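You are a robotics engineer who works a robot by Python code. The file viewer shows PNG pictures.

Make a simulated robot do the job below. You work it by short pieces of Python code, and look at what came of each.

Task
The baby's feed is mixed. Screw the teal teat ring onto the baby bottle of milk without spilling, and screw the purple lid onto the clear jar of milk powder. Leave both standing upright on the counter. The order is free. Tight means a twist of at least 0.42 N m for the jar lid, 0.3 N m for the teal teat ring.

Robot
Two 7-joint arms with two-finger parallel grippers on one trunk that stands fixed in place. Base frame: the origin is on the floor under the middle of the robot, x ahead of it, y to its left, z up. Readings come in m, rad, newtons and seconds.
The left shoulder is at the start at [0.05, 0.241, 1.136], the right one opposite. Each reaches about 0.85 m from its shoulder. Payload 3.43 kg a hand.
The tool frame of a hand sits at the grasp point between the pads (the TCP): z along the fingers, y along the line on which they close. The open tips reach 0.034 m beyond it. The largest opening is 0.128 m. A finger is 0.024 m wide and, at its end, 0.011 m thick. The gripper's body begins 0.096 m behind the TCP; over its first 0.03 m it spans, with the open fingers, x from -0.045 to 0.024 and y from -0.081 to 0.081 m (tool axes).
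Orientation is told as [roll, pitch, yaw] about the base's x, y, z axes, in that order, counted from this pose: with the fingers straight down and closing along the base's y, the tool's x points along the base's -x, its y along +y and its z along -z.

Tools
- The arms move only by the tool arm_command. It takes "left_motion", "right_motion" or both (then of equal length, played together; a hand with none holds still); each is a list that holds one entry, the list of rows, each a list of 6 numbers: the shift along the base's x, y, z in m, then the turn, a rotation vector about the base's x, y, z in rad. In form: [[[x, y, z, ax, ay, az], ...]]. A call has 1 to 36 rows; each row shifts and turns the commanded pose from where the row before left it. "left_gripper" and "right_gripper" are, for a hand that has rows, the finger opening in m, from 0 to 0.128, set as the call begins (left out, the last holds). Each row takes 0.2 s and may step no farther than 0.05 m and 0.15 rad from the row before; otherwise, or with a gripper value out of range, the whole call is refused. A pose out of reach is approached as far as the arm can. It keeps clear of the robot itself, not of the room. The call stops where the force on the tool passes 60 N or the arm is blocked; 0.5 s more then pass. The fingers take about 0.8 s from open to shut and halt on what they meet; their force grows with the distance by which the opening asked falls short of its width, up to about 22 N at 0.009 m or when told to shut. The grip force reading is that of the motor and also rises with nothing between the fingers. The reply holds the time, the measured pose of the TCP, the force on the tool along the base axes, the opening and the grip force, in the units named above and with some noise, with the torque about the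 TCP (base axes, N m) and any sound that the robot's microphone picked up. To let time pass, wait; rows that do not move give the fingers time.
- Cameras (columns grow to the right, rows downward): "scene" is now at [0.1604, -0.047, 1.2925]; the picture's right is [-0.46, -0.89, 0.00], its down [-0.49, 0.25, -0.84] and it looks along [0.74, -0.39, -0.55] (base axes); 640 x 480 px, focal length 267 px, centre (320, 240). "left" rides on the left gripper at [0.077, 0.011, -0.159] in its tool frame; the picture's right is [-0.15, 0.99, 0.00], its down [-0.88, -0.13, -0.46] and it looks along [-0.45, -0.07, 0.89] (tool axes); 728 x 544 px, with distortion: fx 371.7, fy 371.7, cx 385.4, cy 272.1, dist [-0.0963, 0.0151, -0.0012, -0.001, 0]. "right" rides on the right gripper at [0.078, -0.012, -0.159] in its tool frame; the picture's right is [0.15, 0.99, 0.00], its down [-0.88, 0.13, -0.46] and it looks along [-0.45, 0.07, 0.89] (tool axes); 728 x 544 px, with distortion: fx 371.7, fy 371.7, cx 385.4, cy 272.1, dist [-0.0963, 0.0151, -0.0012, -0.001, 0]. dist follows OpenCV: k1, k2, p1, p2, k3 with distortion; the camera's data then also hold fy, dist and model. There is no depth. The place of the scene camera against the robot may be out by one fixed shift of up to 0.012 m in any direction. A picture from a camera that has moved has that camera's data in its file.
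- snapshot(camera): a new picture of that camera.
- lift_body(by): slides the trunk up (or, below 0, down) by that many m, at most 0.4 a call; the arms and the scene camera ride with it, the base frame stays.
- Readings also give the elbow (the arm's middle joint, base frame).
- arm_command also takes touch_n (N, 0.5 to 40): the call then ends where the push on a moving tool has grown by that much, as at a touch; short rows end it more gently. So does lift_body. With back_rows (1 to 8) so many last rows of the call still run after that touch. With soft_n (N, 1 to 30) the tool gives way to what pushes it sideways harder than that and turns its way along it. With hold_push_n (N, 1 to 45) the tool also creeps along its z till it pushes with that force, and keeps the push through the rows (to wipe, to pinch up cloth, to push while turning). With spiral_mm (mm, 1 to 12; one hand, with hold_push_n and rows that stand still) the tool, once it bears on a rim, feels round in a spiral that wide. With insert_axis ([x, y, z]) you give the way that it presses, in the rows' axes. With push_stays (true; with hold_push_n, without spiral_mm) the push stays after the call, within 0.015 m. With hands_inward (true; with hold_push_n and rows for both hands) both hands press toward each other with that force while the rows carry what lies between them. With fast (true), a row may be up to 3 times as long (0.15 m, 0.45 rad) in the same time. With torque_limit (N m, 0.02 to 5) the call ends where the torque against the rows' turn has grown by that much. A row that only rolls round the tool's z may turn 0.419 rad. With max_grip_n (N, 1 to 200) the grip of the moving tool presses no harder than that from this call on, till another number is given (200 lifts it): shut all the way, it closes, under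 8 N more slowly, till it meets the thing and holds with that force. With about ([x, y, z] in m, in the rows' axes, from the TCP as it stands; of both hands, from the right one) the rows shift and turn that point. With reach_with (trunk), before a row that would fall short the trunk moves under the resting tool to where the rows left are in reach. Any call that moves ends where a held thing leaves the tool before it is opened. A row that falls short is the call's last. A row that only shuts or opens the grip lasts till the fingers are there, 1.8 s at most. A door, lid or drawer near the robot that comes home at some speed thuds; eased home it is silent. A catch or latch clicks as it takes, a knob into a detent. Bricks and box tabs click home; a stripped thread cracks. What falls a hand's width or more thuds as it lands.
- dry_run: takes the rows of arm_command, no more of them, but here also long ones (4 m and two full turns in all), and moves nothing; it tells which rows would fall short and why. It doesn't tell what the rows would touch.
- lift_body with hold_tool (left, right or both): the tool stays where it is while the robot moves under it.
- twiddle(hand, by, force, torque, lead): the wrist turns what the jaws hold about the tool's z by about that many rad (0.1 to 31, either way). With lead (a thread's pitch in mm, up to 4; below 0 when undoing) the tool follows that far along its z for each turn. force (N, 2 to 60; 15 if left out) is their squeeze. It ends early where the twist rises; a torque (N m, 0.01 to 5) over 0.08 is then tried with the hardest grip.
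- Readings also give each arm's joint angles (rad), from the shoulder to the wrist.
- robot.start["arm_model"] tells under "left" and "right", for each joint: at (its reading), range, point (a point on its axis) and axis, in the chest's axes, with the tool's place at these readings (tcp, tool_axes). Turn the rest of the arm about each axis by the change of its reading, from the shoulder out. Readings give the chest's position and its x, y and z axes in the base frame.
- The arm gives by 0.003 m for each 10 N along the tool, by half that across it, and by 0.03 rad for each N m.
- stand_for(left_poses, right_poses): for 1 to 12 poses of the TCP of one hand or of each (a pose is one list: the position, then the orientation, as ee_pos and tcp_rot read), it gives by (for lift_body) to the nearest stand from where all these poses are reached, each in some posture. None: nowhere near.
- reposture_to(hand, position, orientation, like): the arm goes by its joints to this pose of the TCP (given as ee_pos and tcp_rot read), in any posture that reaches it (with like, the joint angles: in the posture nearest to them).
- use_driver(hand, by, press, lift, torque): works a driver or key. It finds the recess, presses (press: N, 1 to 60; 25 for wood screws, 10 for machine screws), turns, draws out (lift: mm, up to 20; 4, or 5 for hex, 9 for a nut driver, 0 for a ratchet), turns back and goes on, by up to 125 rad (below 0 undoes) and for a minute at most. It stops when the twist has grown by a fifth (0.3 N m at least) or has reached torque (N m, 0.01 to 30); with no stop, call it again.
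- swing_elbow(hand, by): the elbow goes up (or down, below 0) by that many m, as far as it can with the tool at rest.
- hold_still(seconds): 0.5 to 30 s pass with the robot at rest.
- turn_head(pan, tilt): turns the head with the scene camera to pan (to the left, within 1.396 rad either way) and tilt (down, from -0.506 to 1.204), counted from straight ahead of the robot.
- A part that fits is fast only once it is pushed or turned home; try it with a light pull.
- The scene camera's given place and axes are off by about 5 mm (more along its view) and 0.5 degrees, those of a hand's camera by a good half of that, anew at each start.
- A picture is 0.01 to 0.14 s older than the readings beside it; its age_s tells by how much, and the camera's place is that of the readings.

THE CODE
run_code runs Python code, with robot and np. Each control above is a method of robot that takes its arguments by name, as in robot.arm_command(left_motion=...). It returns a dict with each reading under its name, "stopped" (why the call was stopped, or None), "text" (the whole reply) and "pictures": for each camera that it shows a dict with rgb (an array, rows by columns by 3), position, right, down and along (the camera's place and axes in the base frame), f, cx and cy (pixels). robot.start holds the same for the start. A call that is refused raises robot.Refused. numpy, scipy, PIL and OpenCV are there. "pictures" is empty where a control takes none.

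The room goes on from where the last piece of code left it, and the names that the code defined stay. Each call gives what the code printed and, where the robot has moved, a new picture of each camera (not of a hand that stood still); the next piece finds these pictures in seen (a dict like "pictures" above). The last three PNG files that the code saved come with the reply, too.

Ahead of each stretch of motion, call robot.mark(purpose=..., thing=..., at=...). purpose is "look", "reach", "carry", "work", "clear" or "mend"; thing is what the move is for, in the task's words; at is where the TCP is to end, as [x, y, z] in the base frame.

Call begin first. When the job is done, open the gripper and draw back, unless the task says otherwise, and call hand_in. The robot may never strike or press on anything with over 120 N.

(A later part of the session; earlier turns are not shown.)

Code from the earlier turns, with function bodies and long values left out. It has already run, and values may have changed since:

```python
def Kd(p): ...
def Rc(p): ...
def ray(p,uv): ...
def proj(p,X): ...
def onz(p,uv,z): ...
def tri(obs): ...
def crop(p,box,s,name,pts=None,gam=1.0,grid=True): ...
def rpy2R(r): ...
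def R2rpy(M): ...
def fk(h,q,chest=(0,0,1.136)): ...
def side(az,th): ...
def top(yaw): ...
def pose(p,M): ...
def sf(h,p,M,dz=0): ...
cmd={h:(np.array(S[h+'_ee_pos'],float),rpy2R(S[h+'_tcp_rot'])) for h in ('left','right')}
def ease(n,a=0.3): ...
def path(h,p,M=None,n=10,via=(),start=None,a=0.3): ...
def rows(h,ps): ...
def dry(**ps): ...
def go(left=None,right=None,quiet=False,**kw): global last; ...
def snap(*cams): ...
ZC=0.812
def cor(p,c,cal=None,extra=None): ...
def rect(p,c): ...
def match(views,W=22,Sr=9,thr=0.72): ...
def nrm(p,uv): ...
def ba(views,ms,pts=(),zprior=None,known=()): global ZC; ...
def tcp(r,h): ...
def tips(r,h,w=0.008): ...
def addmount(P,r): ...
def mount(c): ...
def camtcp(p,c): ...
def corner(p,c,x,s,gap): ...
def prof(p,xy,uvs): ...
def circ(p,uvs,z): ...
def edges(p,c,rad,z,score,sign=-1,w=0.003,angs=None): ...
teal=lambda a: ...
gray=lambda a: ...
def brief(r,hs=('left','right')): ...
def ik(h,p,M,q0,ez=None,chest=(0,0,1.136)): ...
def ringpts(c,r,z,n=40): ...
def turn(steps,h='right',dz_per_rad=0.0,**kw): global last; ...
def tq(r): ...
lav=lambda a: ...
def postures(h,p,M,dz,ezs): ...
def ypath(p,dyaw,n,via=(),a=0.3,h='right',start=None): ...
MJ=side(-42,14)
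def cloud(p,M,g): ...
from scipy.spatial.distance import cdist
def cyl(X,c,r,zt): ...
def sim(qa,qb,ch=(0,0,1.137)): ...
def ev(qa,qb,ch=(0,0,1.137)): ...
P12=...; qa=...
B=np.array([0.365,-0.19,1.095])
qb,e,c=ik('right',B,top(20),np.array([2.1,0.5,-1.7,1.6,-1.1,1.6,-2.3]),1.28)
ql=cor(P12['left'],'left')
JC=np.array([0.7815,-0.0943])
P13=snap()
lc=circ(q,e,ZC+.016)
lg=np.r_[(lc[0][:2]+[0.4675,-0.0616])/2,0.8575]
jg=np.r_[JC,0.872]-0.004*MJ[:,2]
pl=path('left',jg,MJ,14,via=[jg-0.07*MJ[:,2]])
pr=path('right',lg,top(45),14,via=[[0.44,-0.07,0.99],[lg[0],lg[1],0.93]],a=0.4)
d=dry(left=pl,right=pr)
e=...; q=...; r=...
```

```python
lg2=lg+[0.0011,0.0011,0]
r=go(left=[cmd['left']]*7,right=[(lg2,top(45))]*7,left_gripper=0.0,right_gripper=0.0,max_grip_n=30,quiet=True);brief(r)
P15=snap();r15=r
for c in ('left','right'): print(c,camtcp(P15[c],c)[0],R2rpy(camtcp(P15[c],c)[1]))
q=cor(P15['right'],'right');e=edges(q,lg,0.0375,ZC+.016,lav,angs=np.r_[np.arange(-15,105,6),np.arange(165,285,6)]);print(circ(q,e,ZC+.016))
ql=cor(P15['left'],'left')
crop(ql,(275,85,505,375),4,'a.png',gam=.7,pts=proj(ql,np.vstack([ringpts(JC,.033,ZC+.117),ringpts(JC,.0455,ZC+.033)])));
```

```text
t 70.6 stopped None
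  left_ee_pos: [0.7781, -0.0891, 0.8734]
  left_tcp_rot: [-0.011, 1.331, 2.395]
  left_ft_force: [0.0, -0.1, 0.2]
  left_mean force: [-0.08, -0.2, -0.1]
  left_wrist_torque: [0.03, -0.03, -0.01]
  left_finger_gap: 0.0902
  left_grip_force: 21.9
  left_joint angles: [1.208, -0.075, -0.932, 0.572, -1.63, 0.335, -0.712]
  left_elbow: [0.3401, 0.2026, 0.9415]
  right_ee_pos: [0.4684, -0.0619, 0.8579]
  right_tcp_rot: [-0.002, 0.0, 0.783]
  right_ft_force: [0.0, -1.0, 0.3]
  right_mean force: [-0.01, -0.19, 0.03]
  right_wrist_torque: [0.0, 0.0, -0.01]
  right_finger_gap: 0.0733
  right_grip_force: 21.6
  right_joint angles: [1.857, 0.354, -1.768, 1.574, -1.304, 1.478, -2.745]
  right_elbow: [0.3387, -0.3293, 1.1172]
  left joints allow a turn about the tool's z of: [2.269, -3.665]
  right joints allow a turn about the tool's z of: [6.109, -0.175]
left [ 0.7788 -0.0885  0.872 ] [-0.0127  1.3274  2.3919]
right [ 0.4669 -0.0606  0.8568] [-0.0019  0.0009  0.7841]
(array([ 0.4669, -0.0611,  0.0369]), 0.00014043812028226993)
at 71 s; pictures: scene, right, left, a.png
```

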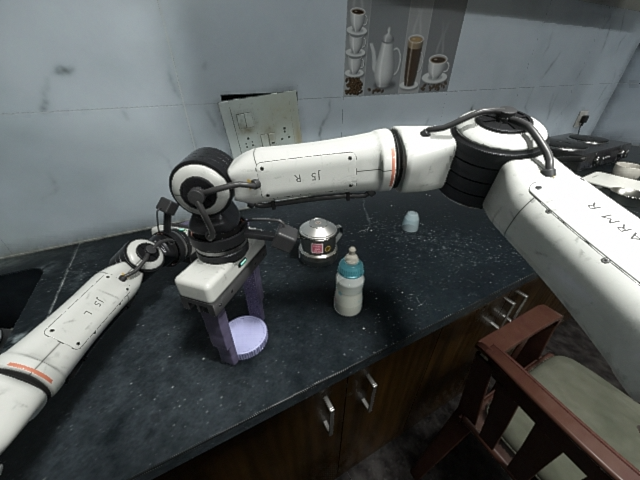

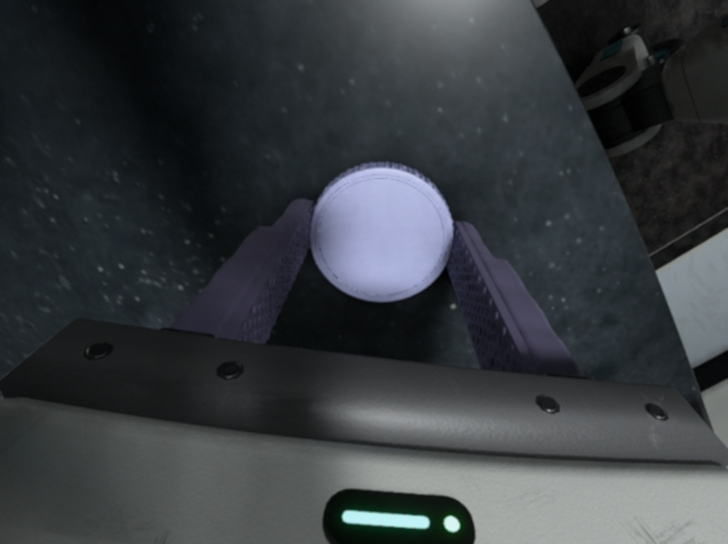

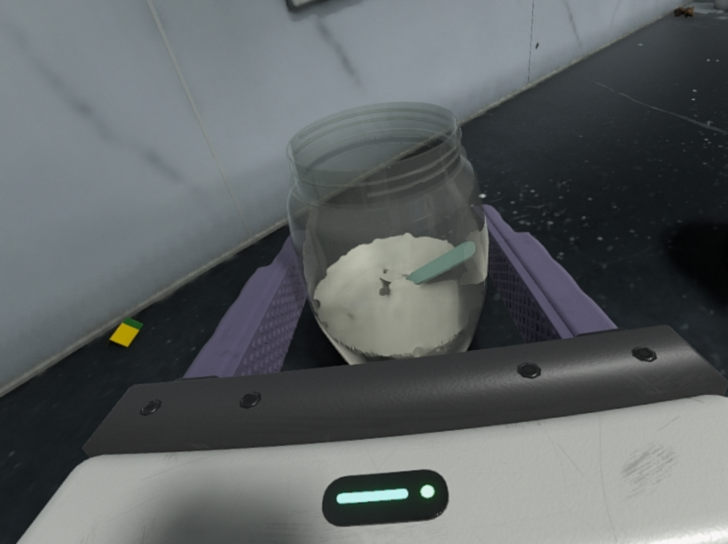

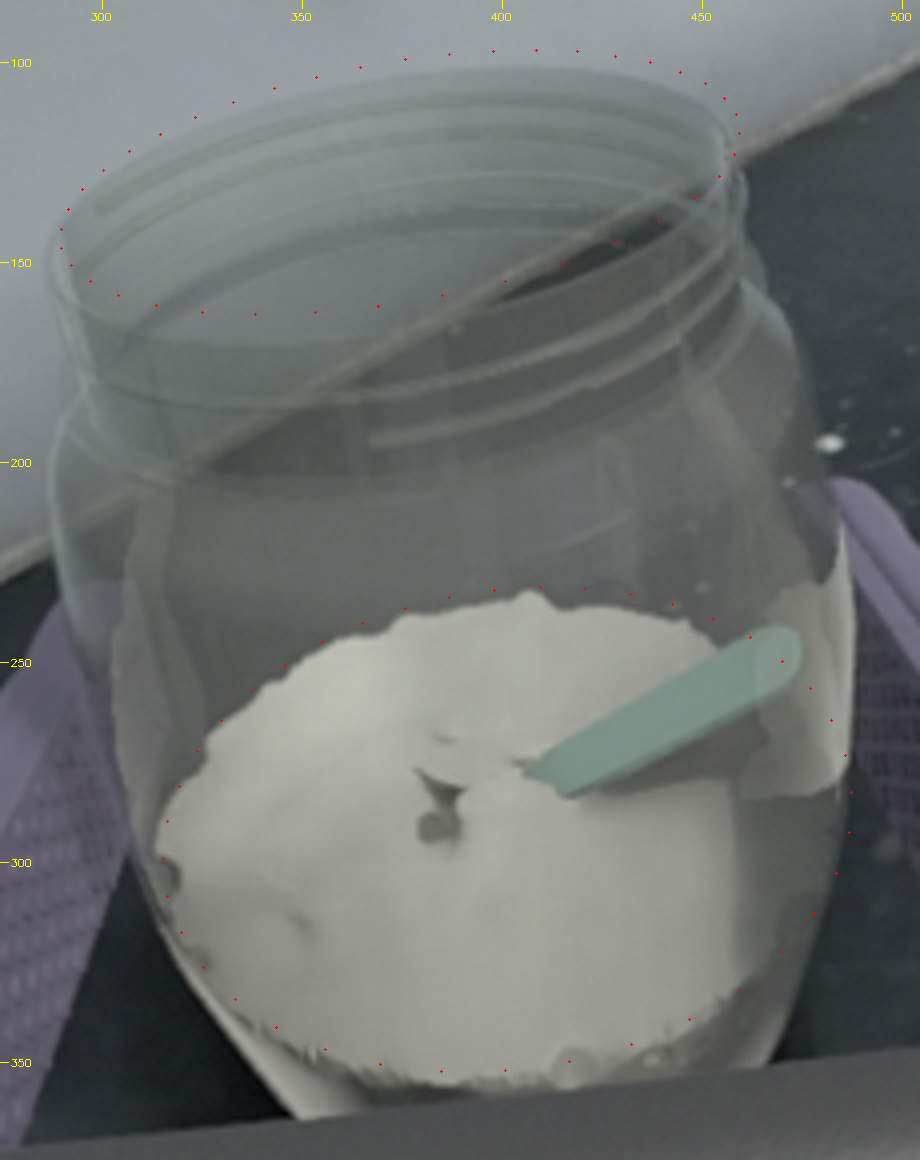

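```python
J=np.array([0.51,-0.05])
robot.mark(purpose='carry',thing='clear jar of milk powder and purple lid',at=[J[0],J[1],0.872])
r=robot.lift_body(by=0.07);last=r;print(r['text'])
for h in cmd: cmd[h]=(cmd[h][0]+[0,0,0.07],cmd[h][1])
P16=snap('left');crop(P16['left'],(275,85,505,375),4,'a.png',gam=.7)
MJ2=side(-66,14);jl=np.r_[J,0.872]-0.004*MJ2[:,2]
postures('left',jl,MJ2,-0.03,(0.88,0.94,1.0))
pl=path('left',jl+[0,0,0.001],MJ2,20,via=[[0.68,-0.06,0.925],[jl[0]+0.02,jl[1],0.895],[jl[0],jl[1],0.895]],a=0.4)
pr=path('right',[J[0]-0.01,J[1]-0.003,1.0],top(42),20,via=[[0.468,-0.061,1.01]])
print(min(cdist(cloud(*a,.09),cloud(*b,.074)).min() for a,b in zip(pl,pr)))
print(np.array([[np.linalg.norm((a[0]-b[0])[:2]),(b[0][2]-0.037)-(a[0][2]+0.063)] for a,b in zip(pl,pr)]).T)
dry(left=pl,right=pr);
```

```text
clock: 72.2
left_ee_pos: [0.7796, -0.0887, 0.9417]
left_tcp_rot: [-0.003, 1.328, 2.402]
left_ft_force: [1.1, 0.2, -1.7]
left_wrist_torque: [0.02, -0.01, -0.05]
left_finger_gap: 0.0903
left_grip_force: 22.4
left_joint angles: [1.213, -0.07, -0.969, 0.571, -1.587, 0.321, -0.721]
left_elbow: [0.3426, 0.2021, 1.0074]
right_ee_pos: [0.4683, -0.0601, 0.9269]
right_tcp_rot: [-0.001, 0.0, 0.783]
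right_ft_force: [0.9, -0.2, -0.5]
right_wrist_torque: [-0.02, 0.0, -0.02]
right_finger_gap: 0.0733
right_grip_force: 22.0
right_joint angles: [1.854, 0.354, -1.772, 1.576, -1.306, 1.475, -2.745]
right_elbow: [0.3385, -0.3295, 1.1864]
trunk travel left (down, up): [-0.279, 0.122]
chest position: [-0.0006, -0.0001, 1.1075]
chest axes: [[1.0, 0.0, -0.0006], [0.0, 1.0, 0.0], [0.0006, 0.0, 1.0]]
head pan, tilt: [-0.48, 0.581]
 dist 0.4129
   [ 0.58  0.51 -0.84  1.79] [-1.81  0.54 -0.57] [ 1.33 -0.54  2.57] [0.213 0.379 0.88 ]
   [ 0.85  0.65 -1.22  1.79] [-1.72  0.27 -0.43] [ 1.42 -0.27  2.71] [0.249 0.413 0.94 ]
   [ 1.14  0.68 -1.59  1.79] [-1.94  0.03 -0.03] [ 1.2  -0.03  3.11] [0.28  0.422 1.   ]
0.007254829906130747
[[ 0.3096  0.3039  0.2946  0.2821  0.2666  0.2489  0.2296  0.2093  0.1887
   0.1679  0.1467  0.1252  0.1033  0.0814  0.0602  0.0406  0.0248  0.0149
   0.0114  0.0107]
 [-0.1144 -0.1111 -0.1059 -0.099  -0.0908 -0.0818 -0.0725 -0.063  -0.0534
  -0.0439 -0.0345 -0.025  -0.0157 -0.0068  0.0013  0.0078  0.0133  0.0191
   0.0243  0.026 ]]
left max step 0.02035489865756589 0.029493751150075468
right max step 0.005832576908590997 0.0033432656079281755
every row is in reach
at 73 s; pictures: scene, right, left, a.png
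```

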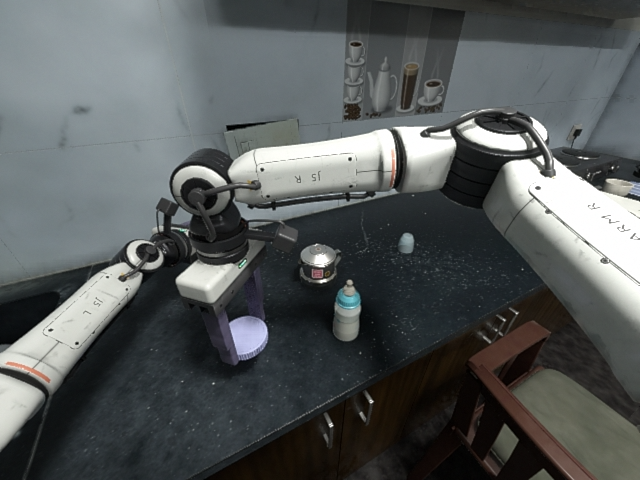

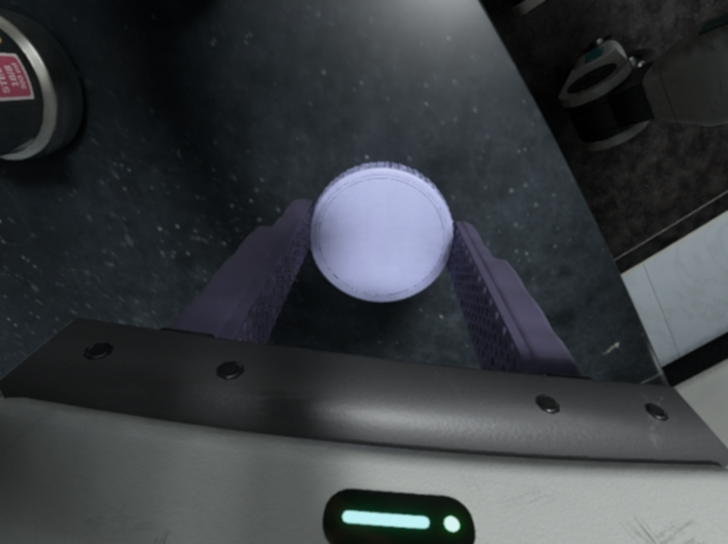

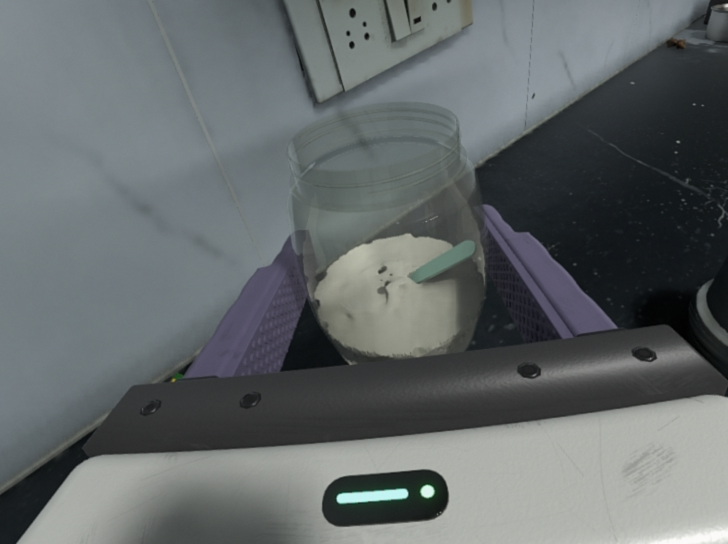

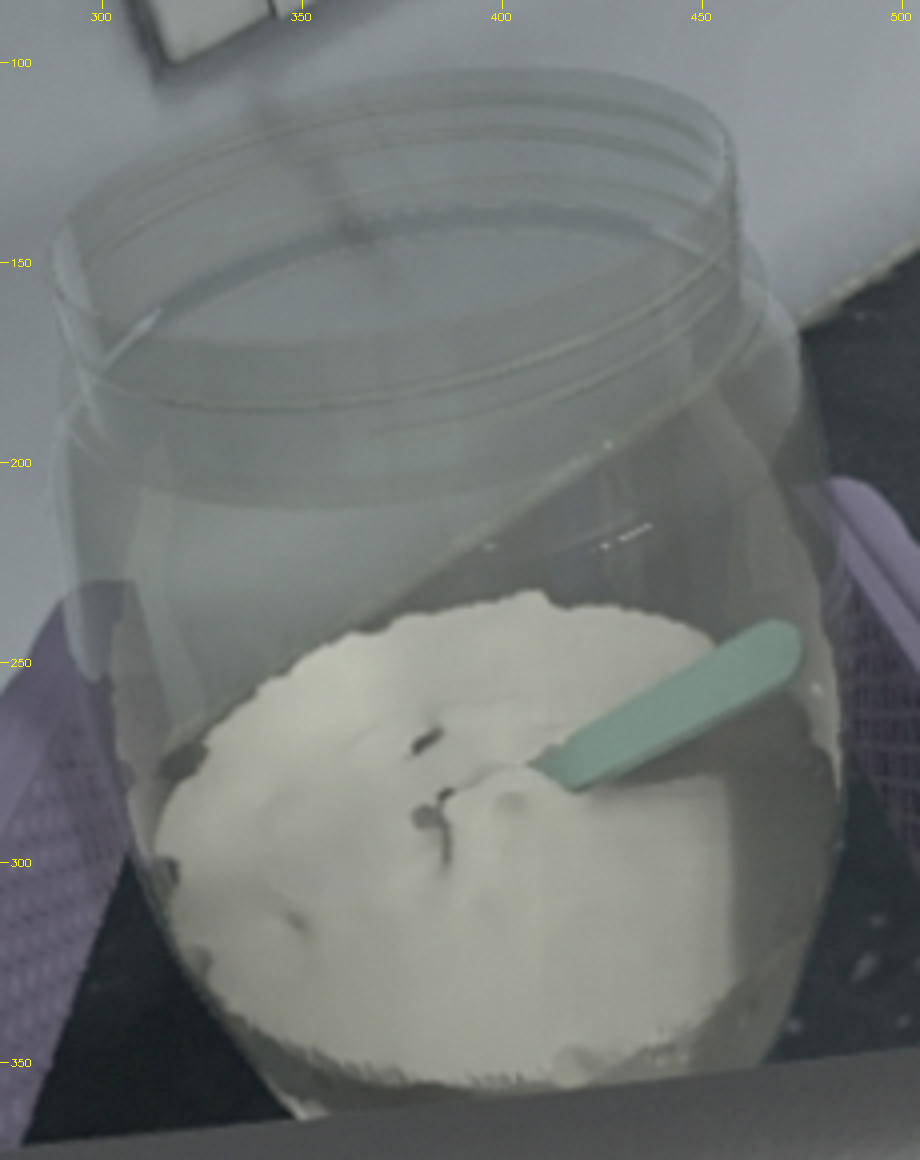

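```python
J=np.array([0.55,-0.03])
jl=np.r_[J,0.872]-0.004*MJ2[:,2]
pl=path('left',jl+[0,0,0.0005],MJ2,19,via=[[0.69,-0.05,0.92],[jl[0]+0.015,jl[1],0.895],[jl[0],jl[1],0.895]],a=0.4)
pr=path('right',[0.495,-0.06,1.0],top(42),19,via=[[0.468,-0.061,1.005]],a=0.2)
print(min(cdist(cloud(*a,.09),cloud(*b,.074)).min() for a,b in zip(pl,pr)))
gap=np.array([[np.linalg.norm((a[0]-b[0])[:2])-0.083,(b[0][2]-0.037)-(a[0][2]+0.063)] for a,b in zip(pl,pr)]);print(gap.T)
d=dry(left=pl,right=pr)
```

```text
0.030807052733231678
[[ 0.2267  0.2214  0.2127  0.201   0.1866  0.1702  0.1525  0.1343  0.1159
   0.0973  0.0787  0.0599  0.0413  0.0237  0.0077 -0.0061 -0.0152 -0.0189
  -0.0199]
 [-0.1139 -0.1096 -0.1029 -0.0949 -0.0864 -0.0774 -0.0682 -0.059  -0.0499
  -0.0408 -0.0317 -0.0227 -0.0137 -0.005   0.0035  0.0115  0.0192  0.0247
   0.0265]]
left max step 0.018990916660967295 0.031041000719273237
right max step 0.005256576995829844 0.0032171308769138648
every row is in reach
at 75 s; pictures: scene
```

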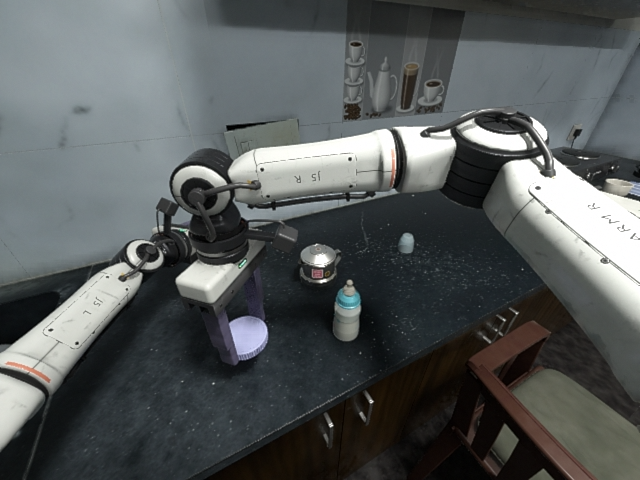

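```python
pr=path('right',[0.478,-0.078,1.005],top(42),11,via=[[0.468,-0.063,0.99]]);pr=pr+[pr[-1]]*8
cl=min(cdist(cloud(*a,.09),cloud(*b,.074)).min() for a,b in zip(pl,pr));print(cl)
pl2=pl+[pl[-1]]*2;pr2=pr+[pr[-1]]*2
d=dry(left=pl2,right=pr2)
if cl>0.035 and 'every row' in d['text']:
    robot.mark(purpose='carry',thing='clear jar of milk powder',at=jl.tolist())
    r=go(left=pl2,right=pr2,quiet=True);brief(r)
    P17=snap();addmount(P17,r)
    for c in ('left','right'): print(c,camtcp(P17[c],c)[0],R2rpy(camtcp(P17[c],c)[1]))
    crop(P17['left'],(275,85,505,375),4,'a.png',gam=.7)
```

```text
0.05049355414810412
left max step 0.018990916660967295 0.031041000719273237
right max step 0.009471568000177143 0.006061591555608648
every row is in reach
t 82.5 stopped None
  left_ee_pos: [0.5499, -0.0223, 0.8742]
  left_tcp_rot: [0.001, 1.327, 1.99]
  left_ft_force: [-0.3, 0.3, -1.1]
  left_mean force: [0.19, -0.03, -1.59]
  left_wrist_torque: [0.02, -0.04, -0.01]
  left_finger_gap: 0.0903
  left_grip_force: 21.4
  left_joint angles: [0.757, 0.583, -1.002, 1.637, -1.447, 0.449, -0.801]
  left_elbow: [0.2406, 0.3956, 0.9208]
  right_ee_pos: [0.4775, -0.0773, 1.0059]
  right_tcp_rot: [-0.002, 0.003, 0.735]
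  right_ft_force: [0.1, 0.2, -0.6]
  right_mean force: [0.19, -0.01, 0.11]
  right_wrist_torque: [0.02, 0.02, -0.02]
  right_finger_gap: 0.0733
  right_grip_force: 22.0
  right_joint angles: [1.96, 0.372, -1.693, 1.484, -1.213, 1.63, -2.777]
  right_elbow: [0.3248, -0.3335, 1.216]
  left joints allow a turn about the tool's z of: [2.094, -5.934]
  right joints allow a turn about the tool's z of: [6.109, -0.175]
left [ 0.5471 -0.0234  0.8724] [-0.0016  1.3246  1.9902]
right [ 0.4751 -0.0763  1.0054] [-0.0002  0.0041  0.7331]
at 83 s; pictures: scene, right, left, a.png
```

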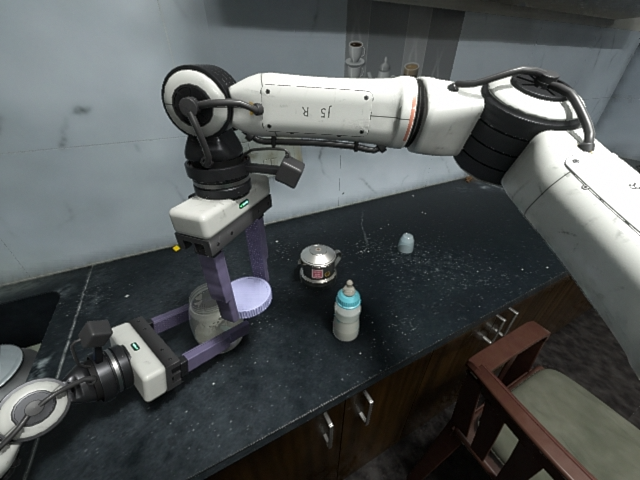

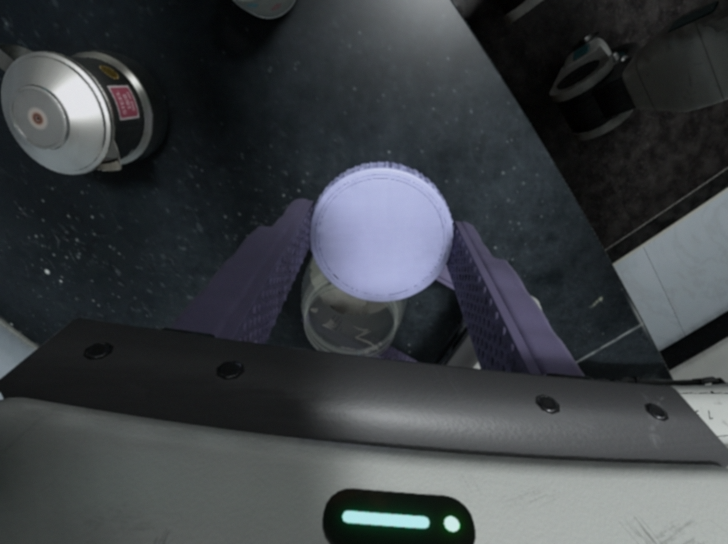

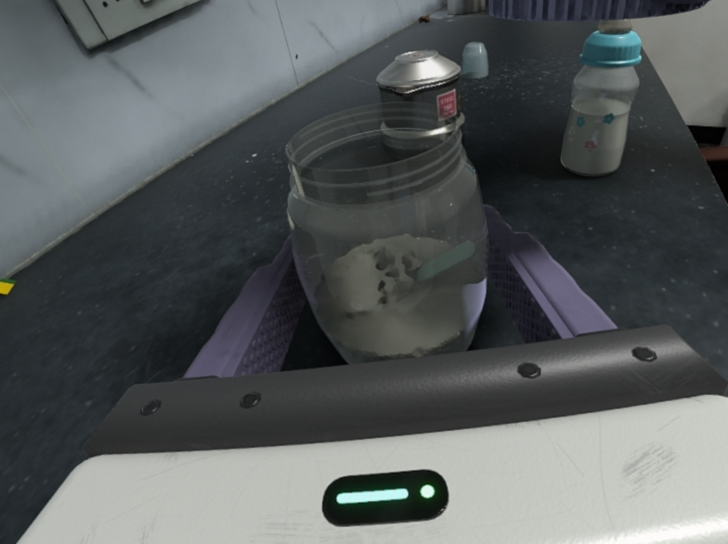

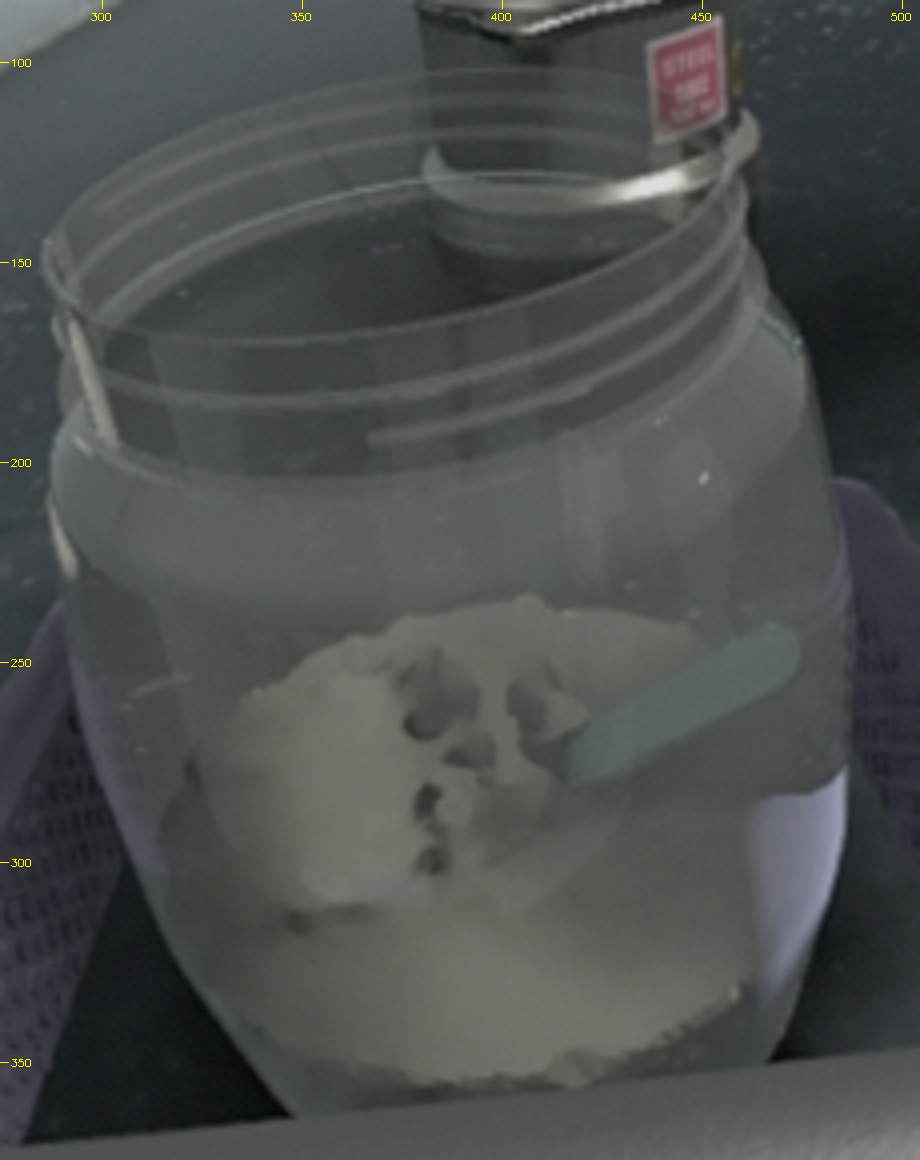

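```python
ql=cor(P17['left'],'left');q=cor(P17['right'],'right')
uvl=[(287.5,148),(295,161),(312,168.5),(340,171),(375,168),(412,158),(440,144),(456,127),(455,116),(435,104.5),(408,101),(375,103.5),(345,110.5),(315,122),(295,135)]
for z in (0.113,0.114,0.115,0.116): print(z,circ(ql,uvl,ZC+z))
jm=circ(ql,uvl,ZC+.115)[0]
acc=[robot.snapshot(camera='right')['pictures']['right']['rgb'] for i in range(3)]
q['rgb']=np.mean(acc,0).astype(np.uint8)
crop(q,(285,250,425,370),8,'a.png',gam=.55,pts=proj(q,ringpts(jm,jm[2],ZC+.115)))
crop(ql,(275,85,505,235),5,'b.png',gam=.7,pts=proj(ql,ringpts(jm,jm[2],ZC+.115)));
```

```text
0.113 (array([ 0.5514, -0.035 ,  0.0349]), 0.00044484593406975137)
0.114 (array([ 0.5501, -0.0325,  0.0343]), 0.00043604261279407003)
0.115 (array([ 0.5488, -0.0301,  0.0336]), 0.00042727212331203357)
0.116 (array([ 0.5476, -0.0276,  0.033 ]), 0.0004185586787215298)
at 85 s; pictures: a.png, b.png
```

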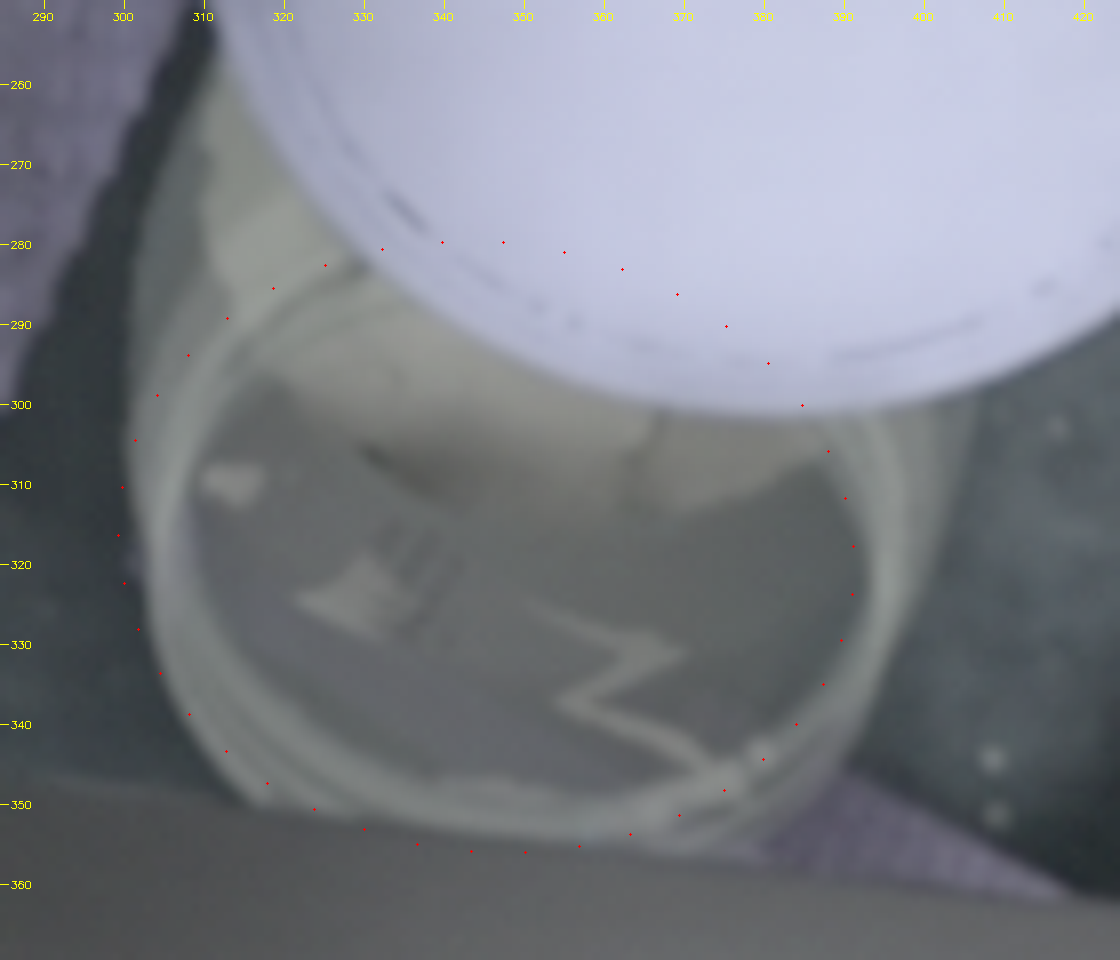

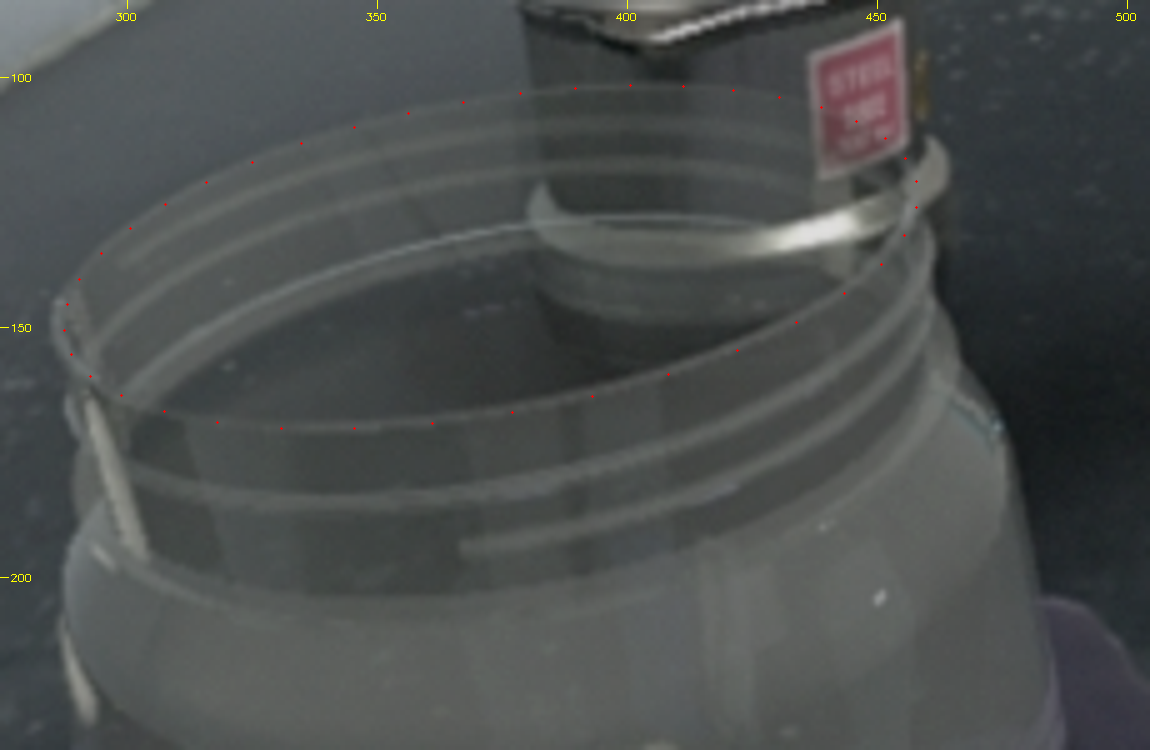

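```python
tg=np.array([0.5497,-0.0282,0.979])
pl=path('left',cmd['left'][0]-[0,0,0.0018],None,4);pl=pl+[pl[-1]]*7
pr=path('right',tg,top(40),9,via=[[tg[0]-0.005,tg[1]-0.003,1.003]]);pr=pr+[pr[-1]]*2
d=dry(left=pl,right=pr)
if 'every row' in d['text']:
    robot.mark(purpose='carry',thing='purple lid',at=[tg[0],tg[1],0.964])
    r=go(left=pl,right=pr,quiet=True);brief(r)
    P18=snap();addmount(P18,r)
    for c in ('left','right'): print(c,camtcp(P18[c],c)[0],R2rpy(camtcp(P18[c],c)[1]))
    o,M=camtcp(P18['right'],'right')
    ql=cor(P18['left'],'left');q=cor(P18['right'],'right')
    zm=ZC+.116+camtcp(P18['left'],'left')[0][2]-camtcp(P17['left'],'left')[0][2]
    jm=circ(ql,uvl,zm)[0];print(jm,zm)
    model=np.vstack([ringpts(jm,.033,zm),ringpts(jm,.0372,o[2]-0.0365),ringpts(jm,.0372,o[2]-0.0215),ringpts(jm,.0455,ZC+.05)])
    crop(ql,(245,10,505,235),5,'b.png',gam=.6,pts=proj(ql,model))
    crop(q,(280,110,490,330),5,'a.png',gam=.6,pts=proj(q,model))
    qs=cor(P18['scene'],'scene');crop(qs,(170,255,270,365),10,'c.png',gam=.7,pts=proj(qs,model))
```

```text
left max step 0.0005594365850472016 3.009787788049869e-16
right max step 0.013457403456435988 0.004921846891109657
every row is in reach
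t 90.5 stopped None
  left_ee_pos: [0.5496, -0.0232, 0.8733]
  left_tcp_rot: [-0.01, 1.329, 1.983]
  left_ft_force: [1.5, 0.5, 2.7]
  left_mean force: [1.18, 0.28, 2.3]
  left_wrist_torque: [0.0, -0.12, 0.04]
  left_finger_gap: 0.0901
  left_grip_force: 21.7
  left_joint angles: [0.754, 0.581, -1.0, 1.635, -1.449, 0.443, -0.806]
  left_elbow: [0.2431, 0.3998, 0.9199]
  right_ee_pos: [0.5474, -0.0286, 0.9803]
  right_tcp_rot: [0.001, -0.002, 0.697]
  right_ft_force: [-0.6, 0.2, -0.4]
  right_mean force: [0.37, -0.17, -0.28]
  right_wrist_torque: [0.0, -0.01, -0.03]
  right_finger_gap: 0.0733
  right_grip_force: 22.3
  right_joint angles: [1.857, 0.106, -1.712, 1.028, -1.269, 1.621, -2.932]
  right_elbow: [0.3482, -0.2532, 1.1919]
  left joints allow a turn about the tool's z of: [2.094, -5.934]
  right joints allow a turn about the tool's z of: [6.109, 0.0]
left [ 0.5486 -0.0225  0.8729] [-0.0078  1.3284  1.9842]
right [ 0.547  -0.0279  0.9779] [ 0.0014 -0.0039  0.6988]
[ 0.5489 -0.0266  0.0331] 0.9372323891518187
at 91 s; pictures: scene, right, b.png, a.png, c.png
```

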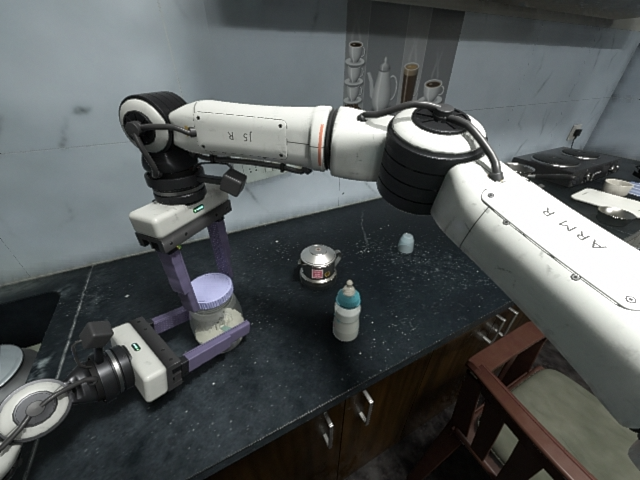

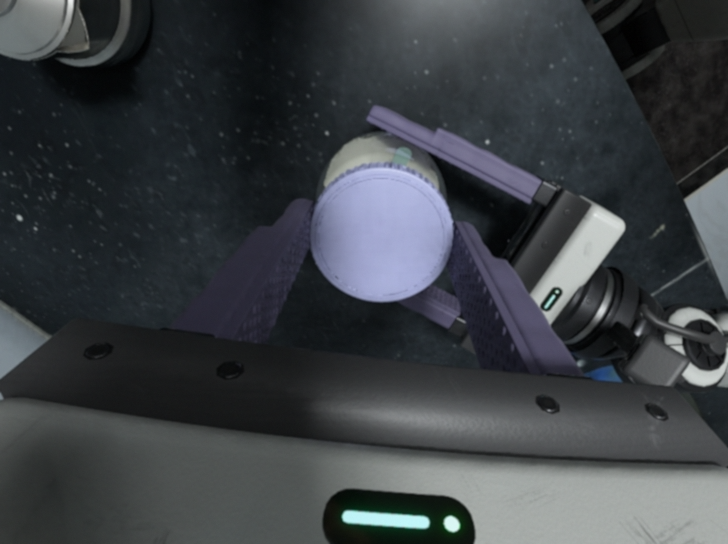

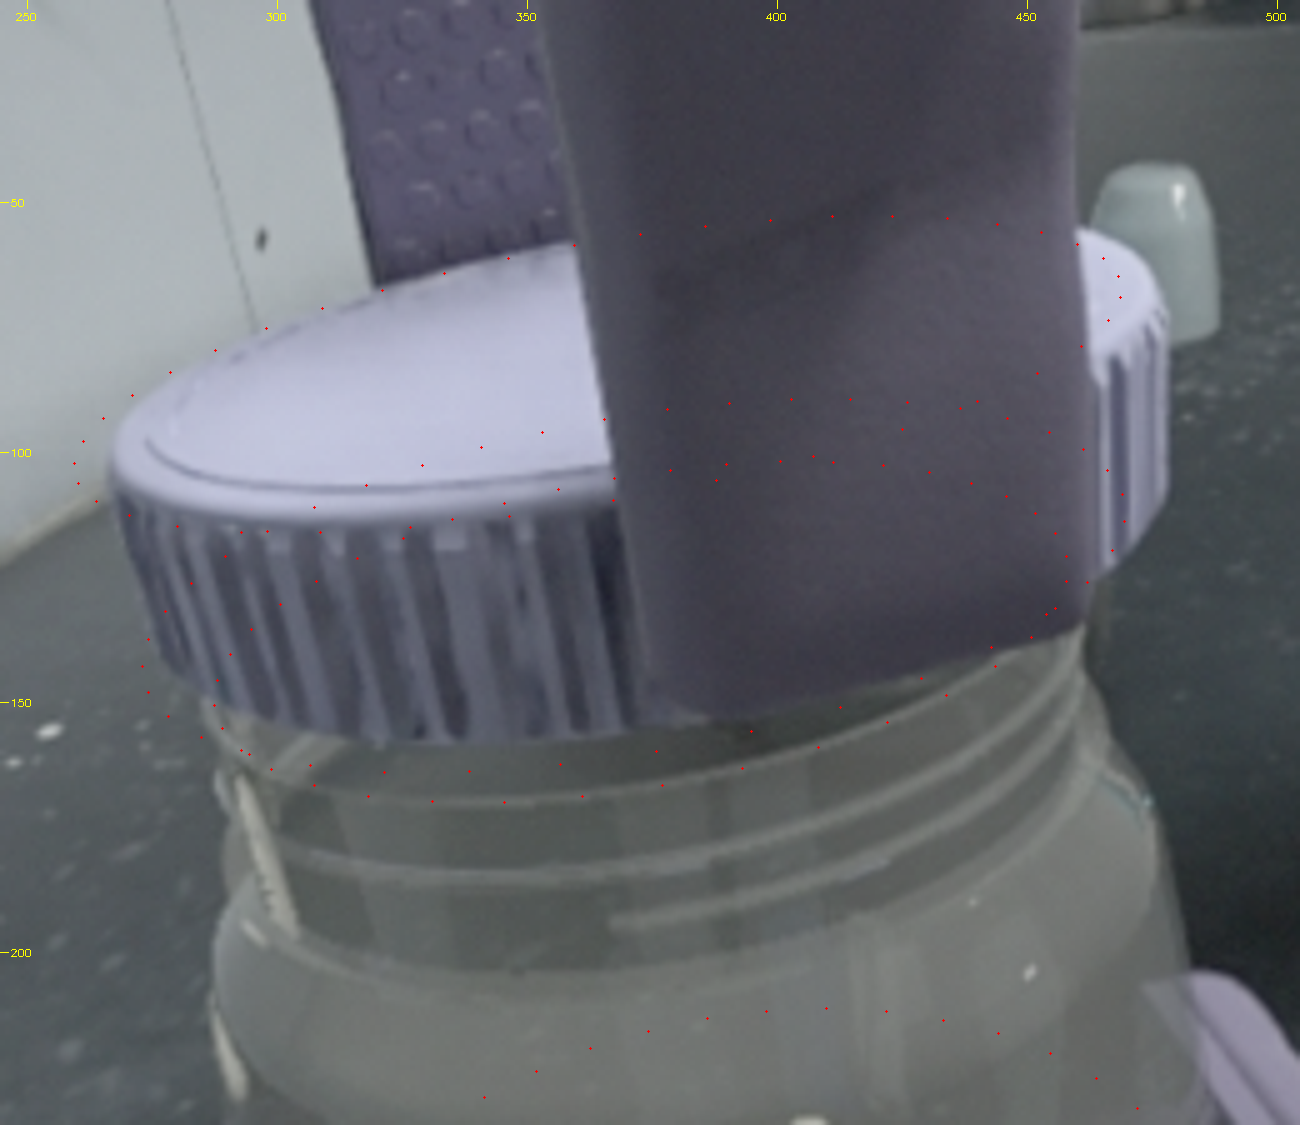

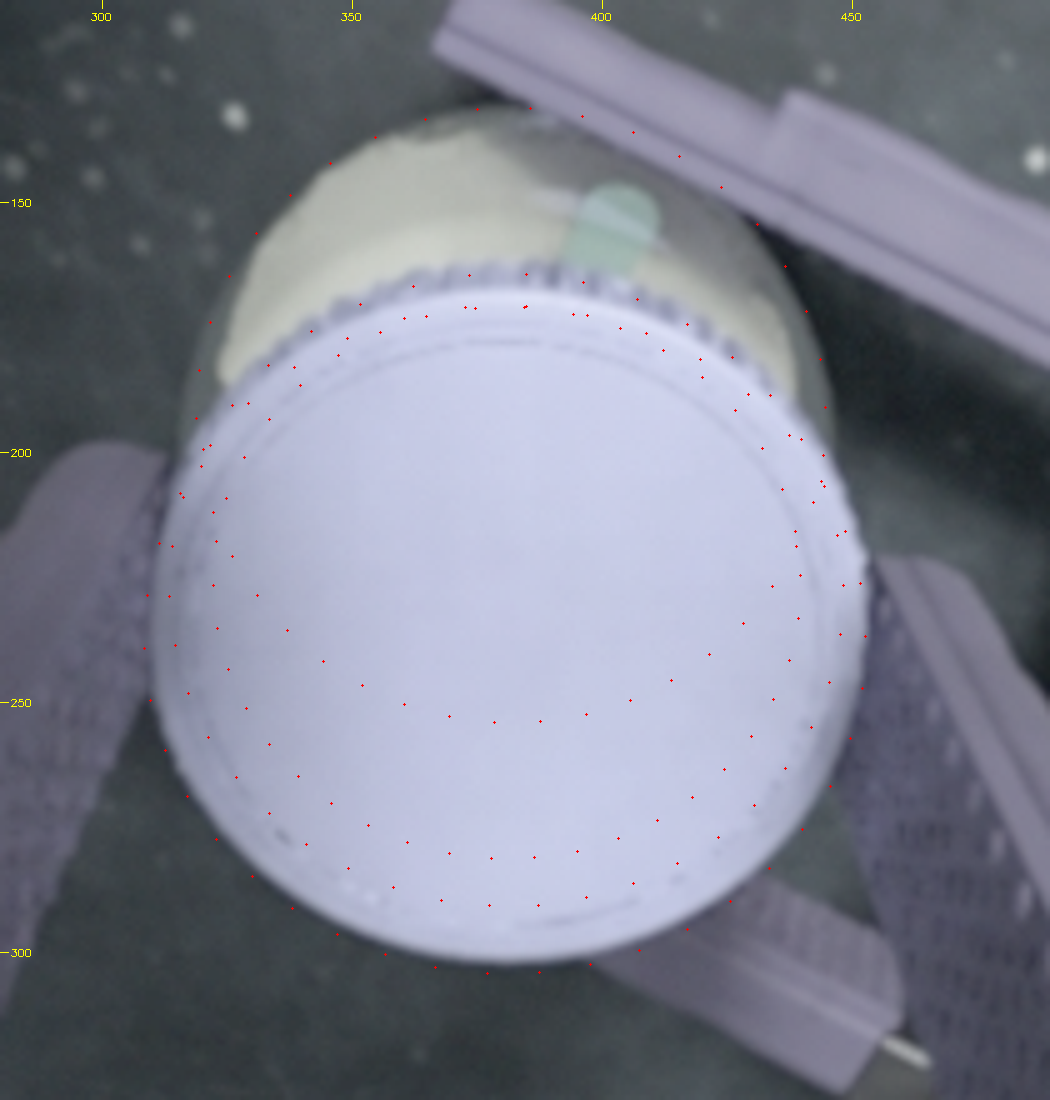

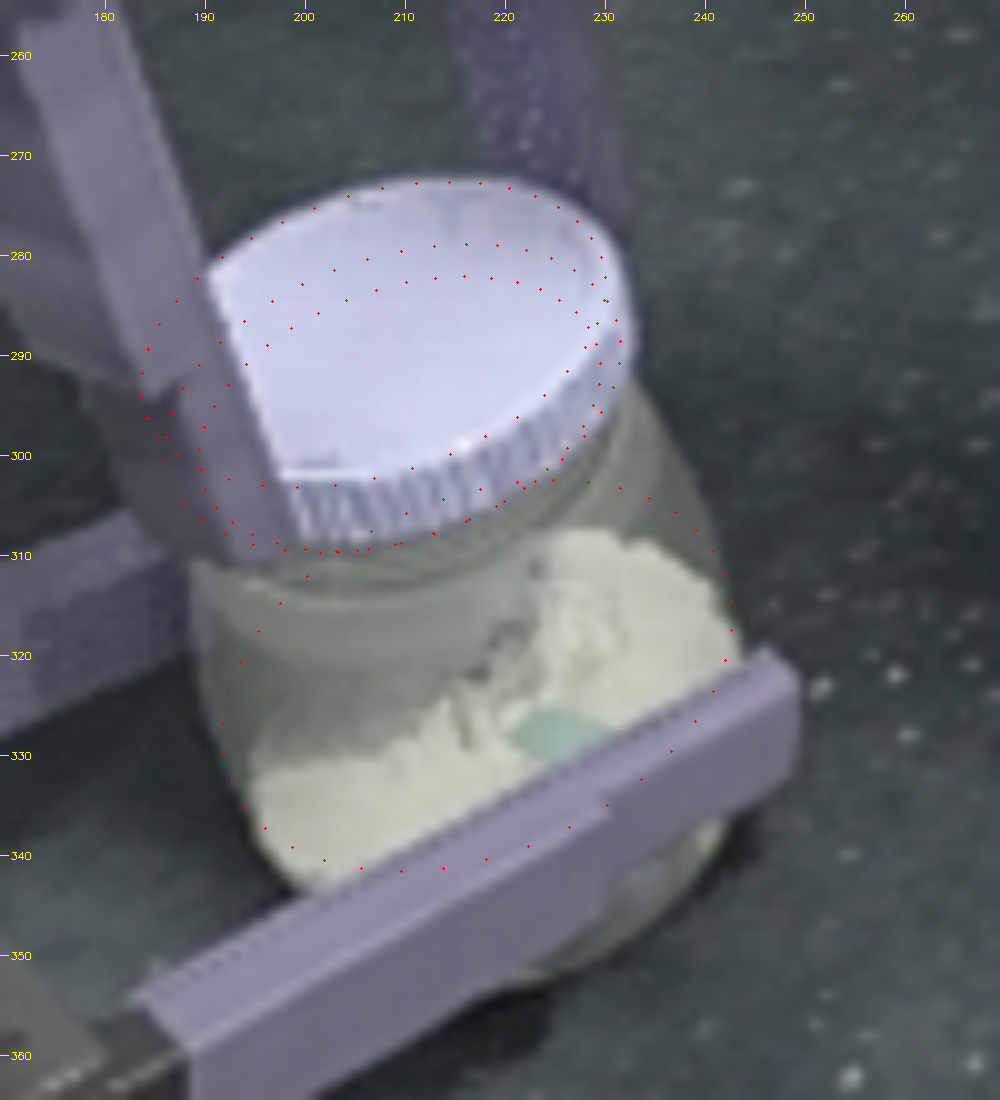

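```python
c=tg[:2]+[0.0022,0.0009];Mr=top(40)
zs=[0.9785,0.9775]+[0.976-0.002*i for i in range(9)]
ps=[(np.r_[tg[:2]+(c-tg[:2])*min(1,(i+1)/2),z],Mr) for i,z in enumerate(zs)]
r=go(right=ps,touch_n=4,quiet=True);brief(r)
def viewjar():
    P=snap();o,M=camtcp(P['right'],'right');print(o,R2rpy(M))
    ql=cor(P['left'],'left');zm=ZC+.116+camtcp(P['left'],'left')[0][2]-camtcp(P17['left'],'left')[0][2]
    jm=circ(ql,uvl,zm)[0]
    model=np.vstack([ringpts(jm,.0372,o[2]-0.0355),ringpts(jm,.0372,o[2]-0.0210)])
    crop(ql,(245,50,505,330),4,'b.png',gam=.6,pts=proj(ql,model));return P
P19=viewjar()
```

```text
t 95.8 stopped stopped in row 10 (right hand): the force on the tool changed by as much as was asked; the commanded pose now lies on the row's line, as far along as the tool got
  left_ee_pos: [0.5499, -0.0234, 0.8735]
  left_tcp_rot: [-0.003, 1.324, 1.986]
  left_ft_force: [1.4, -0.6, 1.0]
  left_wrist_torque: [-0.03, -0.03, 0.03]
  left_finger_gap: 0.0901
  left_grip_force: 21.4
  left_joint angles: [0.761, 0.581, -1.004, 1.635, -1.452, 0.447, -0.796]
  left_elbow: [0.2429, 0.399, 0.9194]
  right_ee_pos: [0.5507, -0.0292, 0.9668]
  right_tcp_rot: [0.008, -0.002, 0.699]
  right_ft_force: [-1.6, 0.3, 0.4]
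  right_wrist_torque: [0.06, 0.18, -0.01]
  right_finger_gap: 0.0733
  right_grip_force: 21.8
  right_joint angles: [1.85, 0.098, -1.751, 1.012, -1.25, 1.592, -2.946]
  right_elbow: [0.3502, -0.2507, 1.1898]
  right joints allow a turn about the tool's z of: [6.109, 0.0]
  stopped in row 10 (right hand): the force on the tool changed by as much as was asked; the commanded pose now lies on the row's line, as far along as the tool got
[ 0.55   -0.0269  0.9665] [ 0.0064 -0.0007  0.6995]
at 96 s; pictures: scene, right, b.png
```

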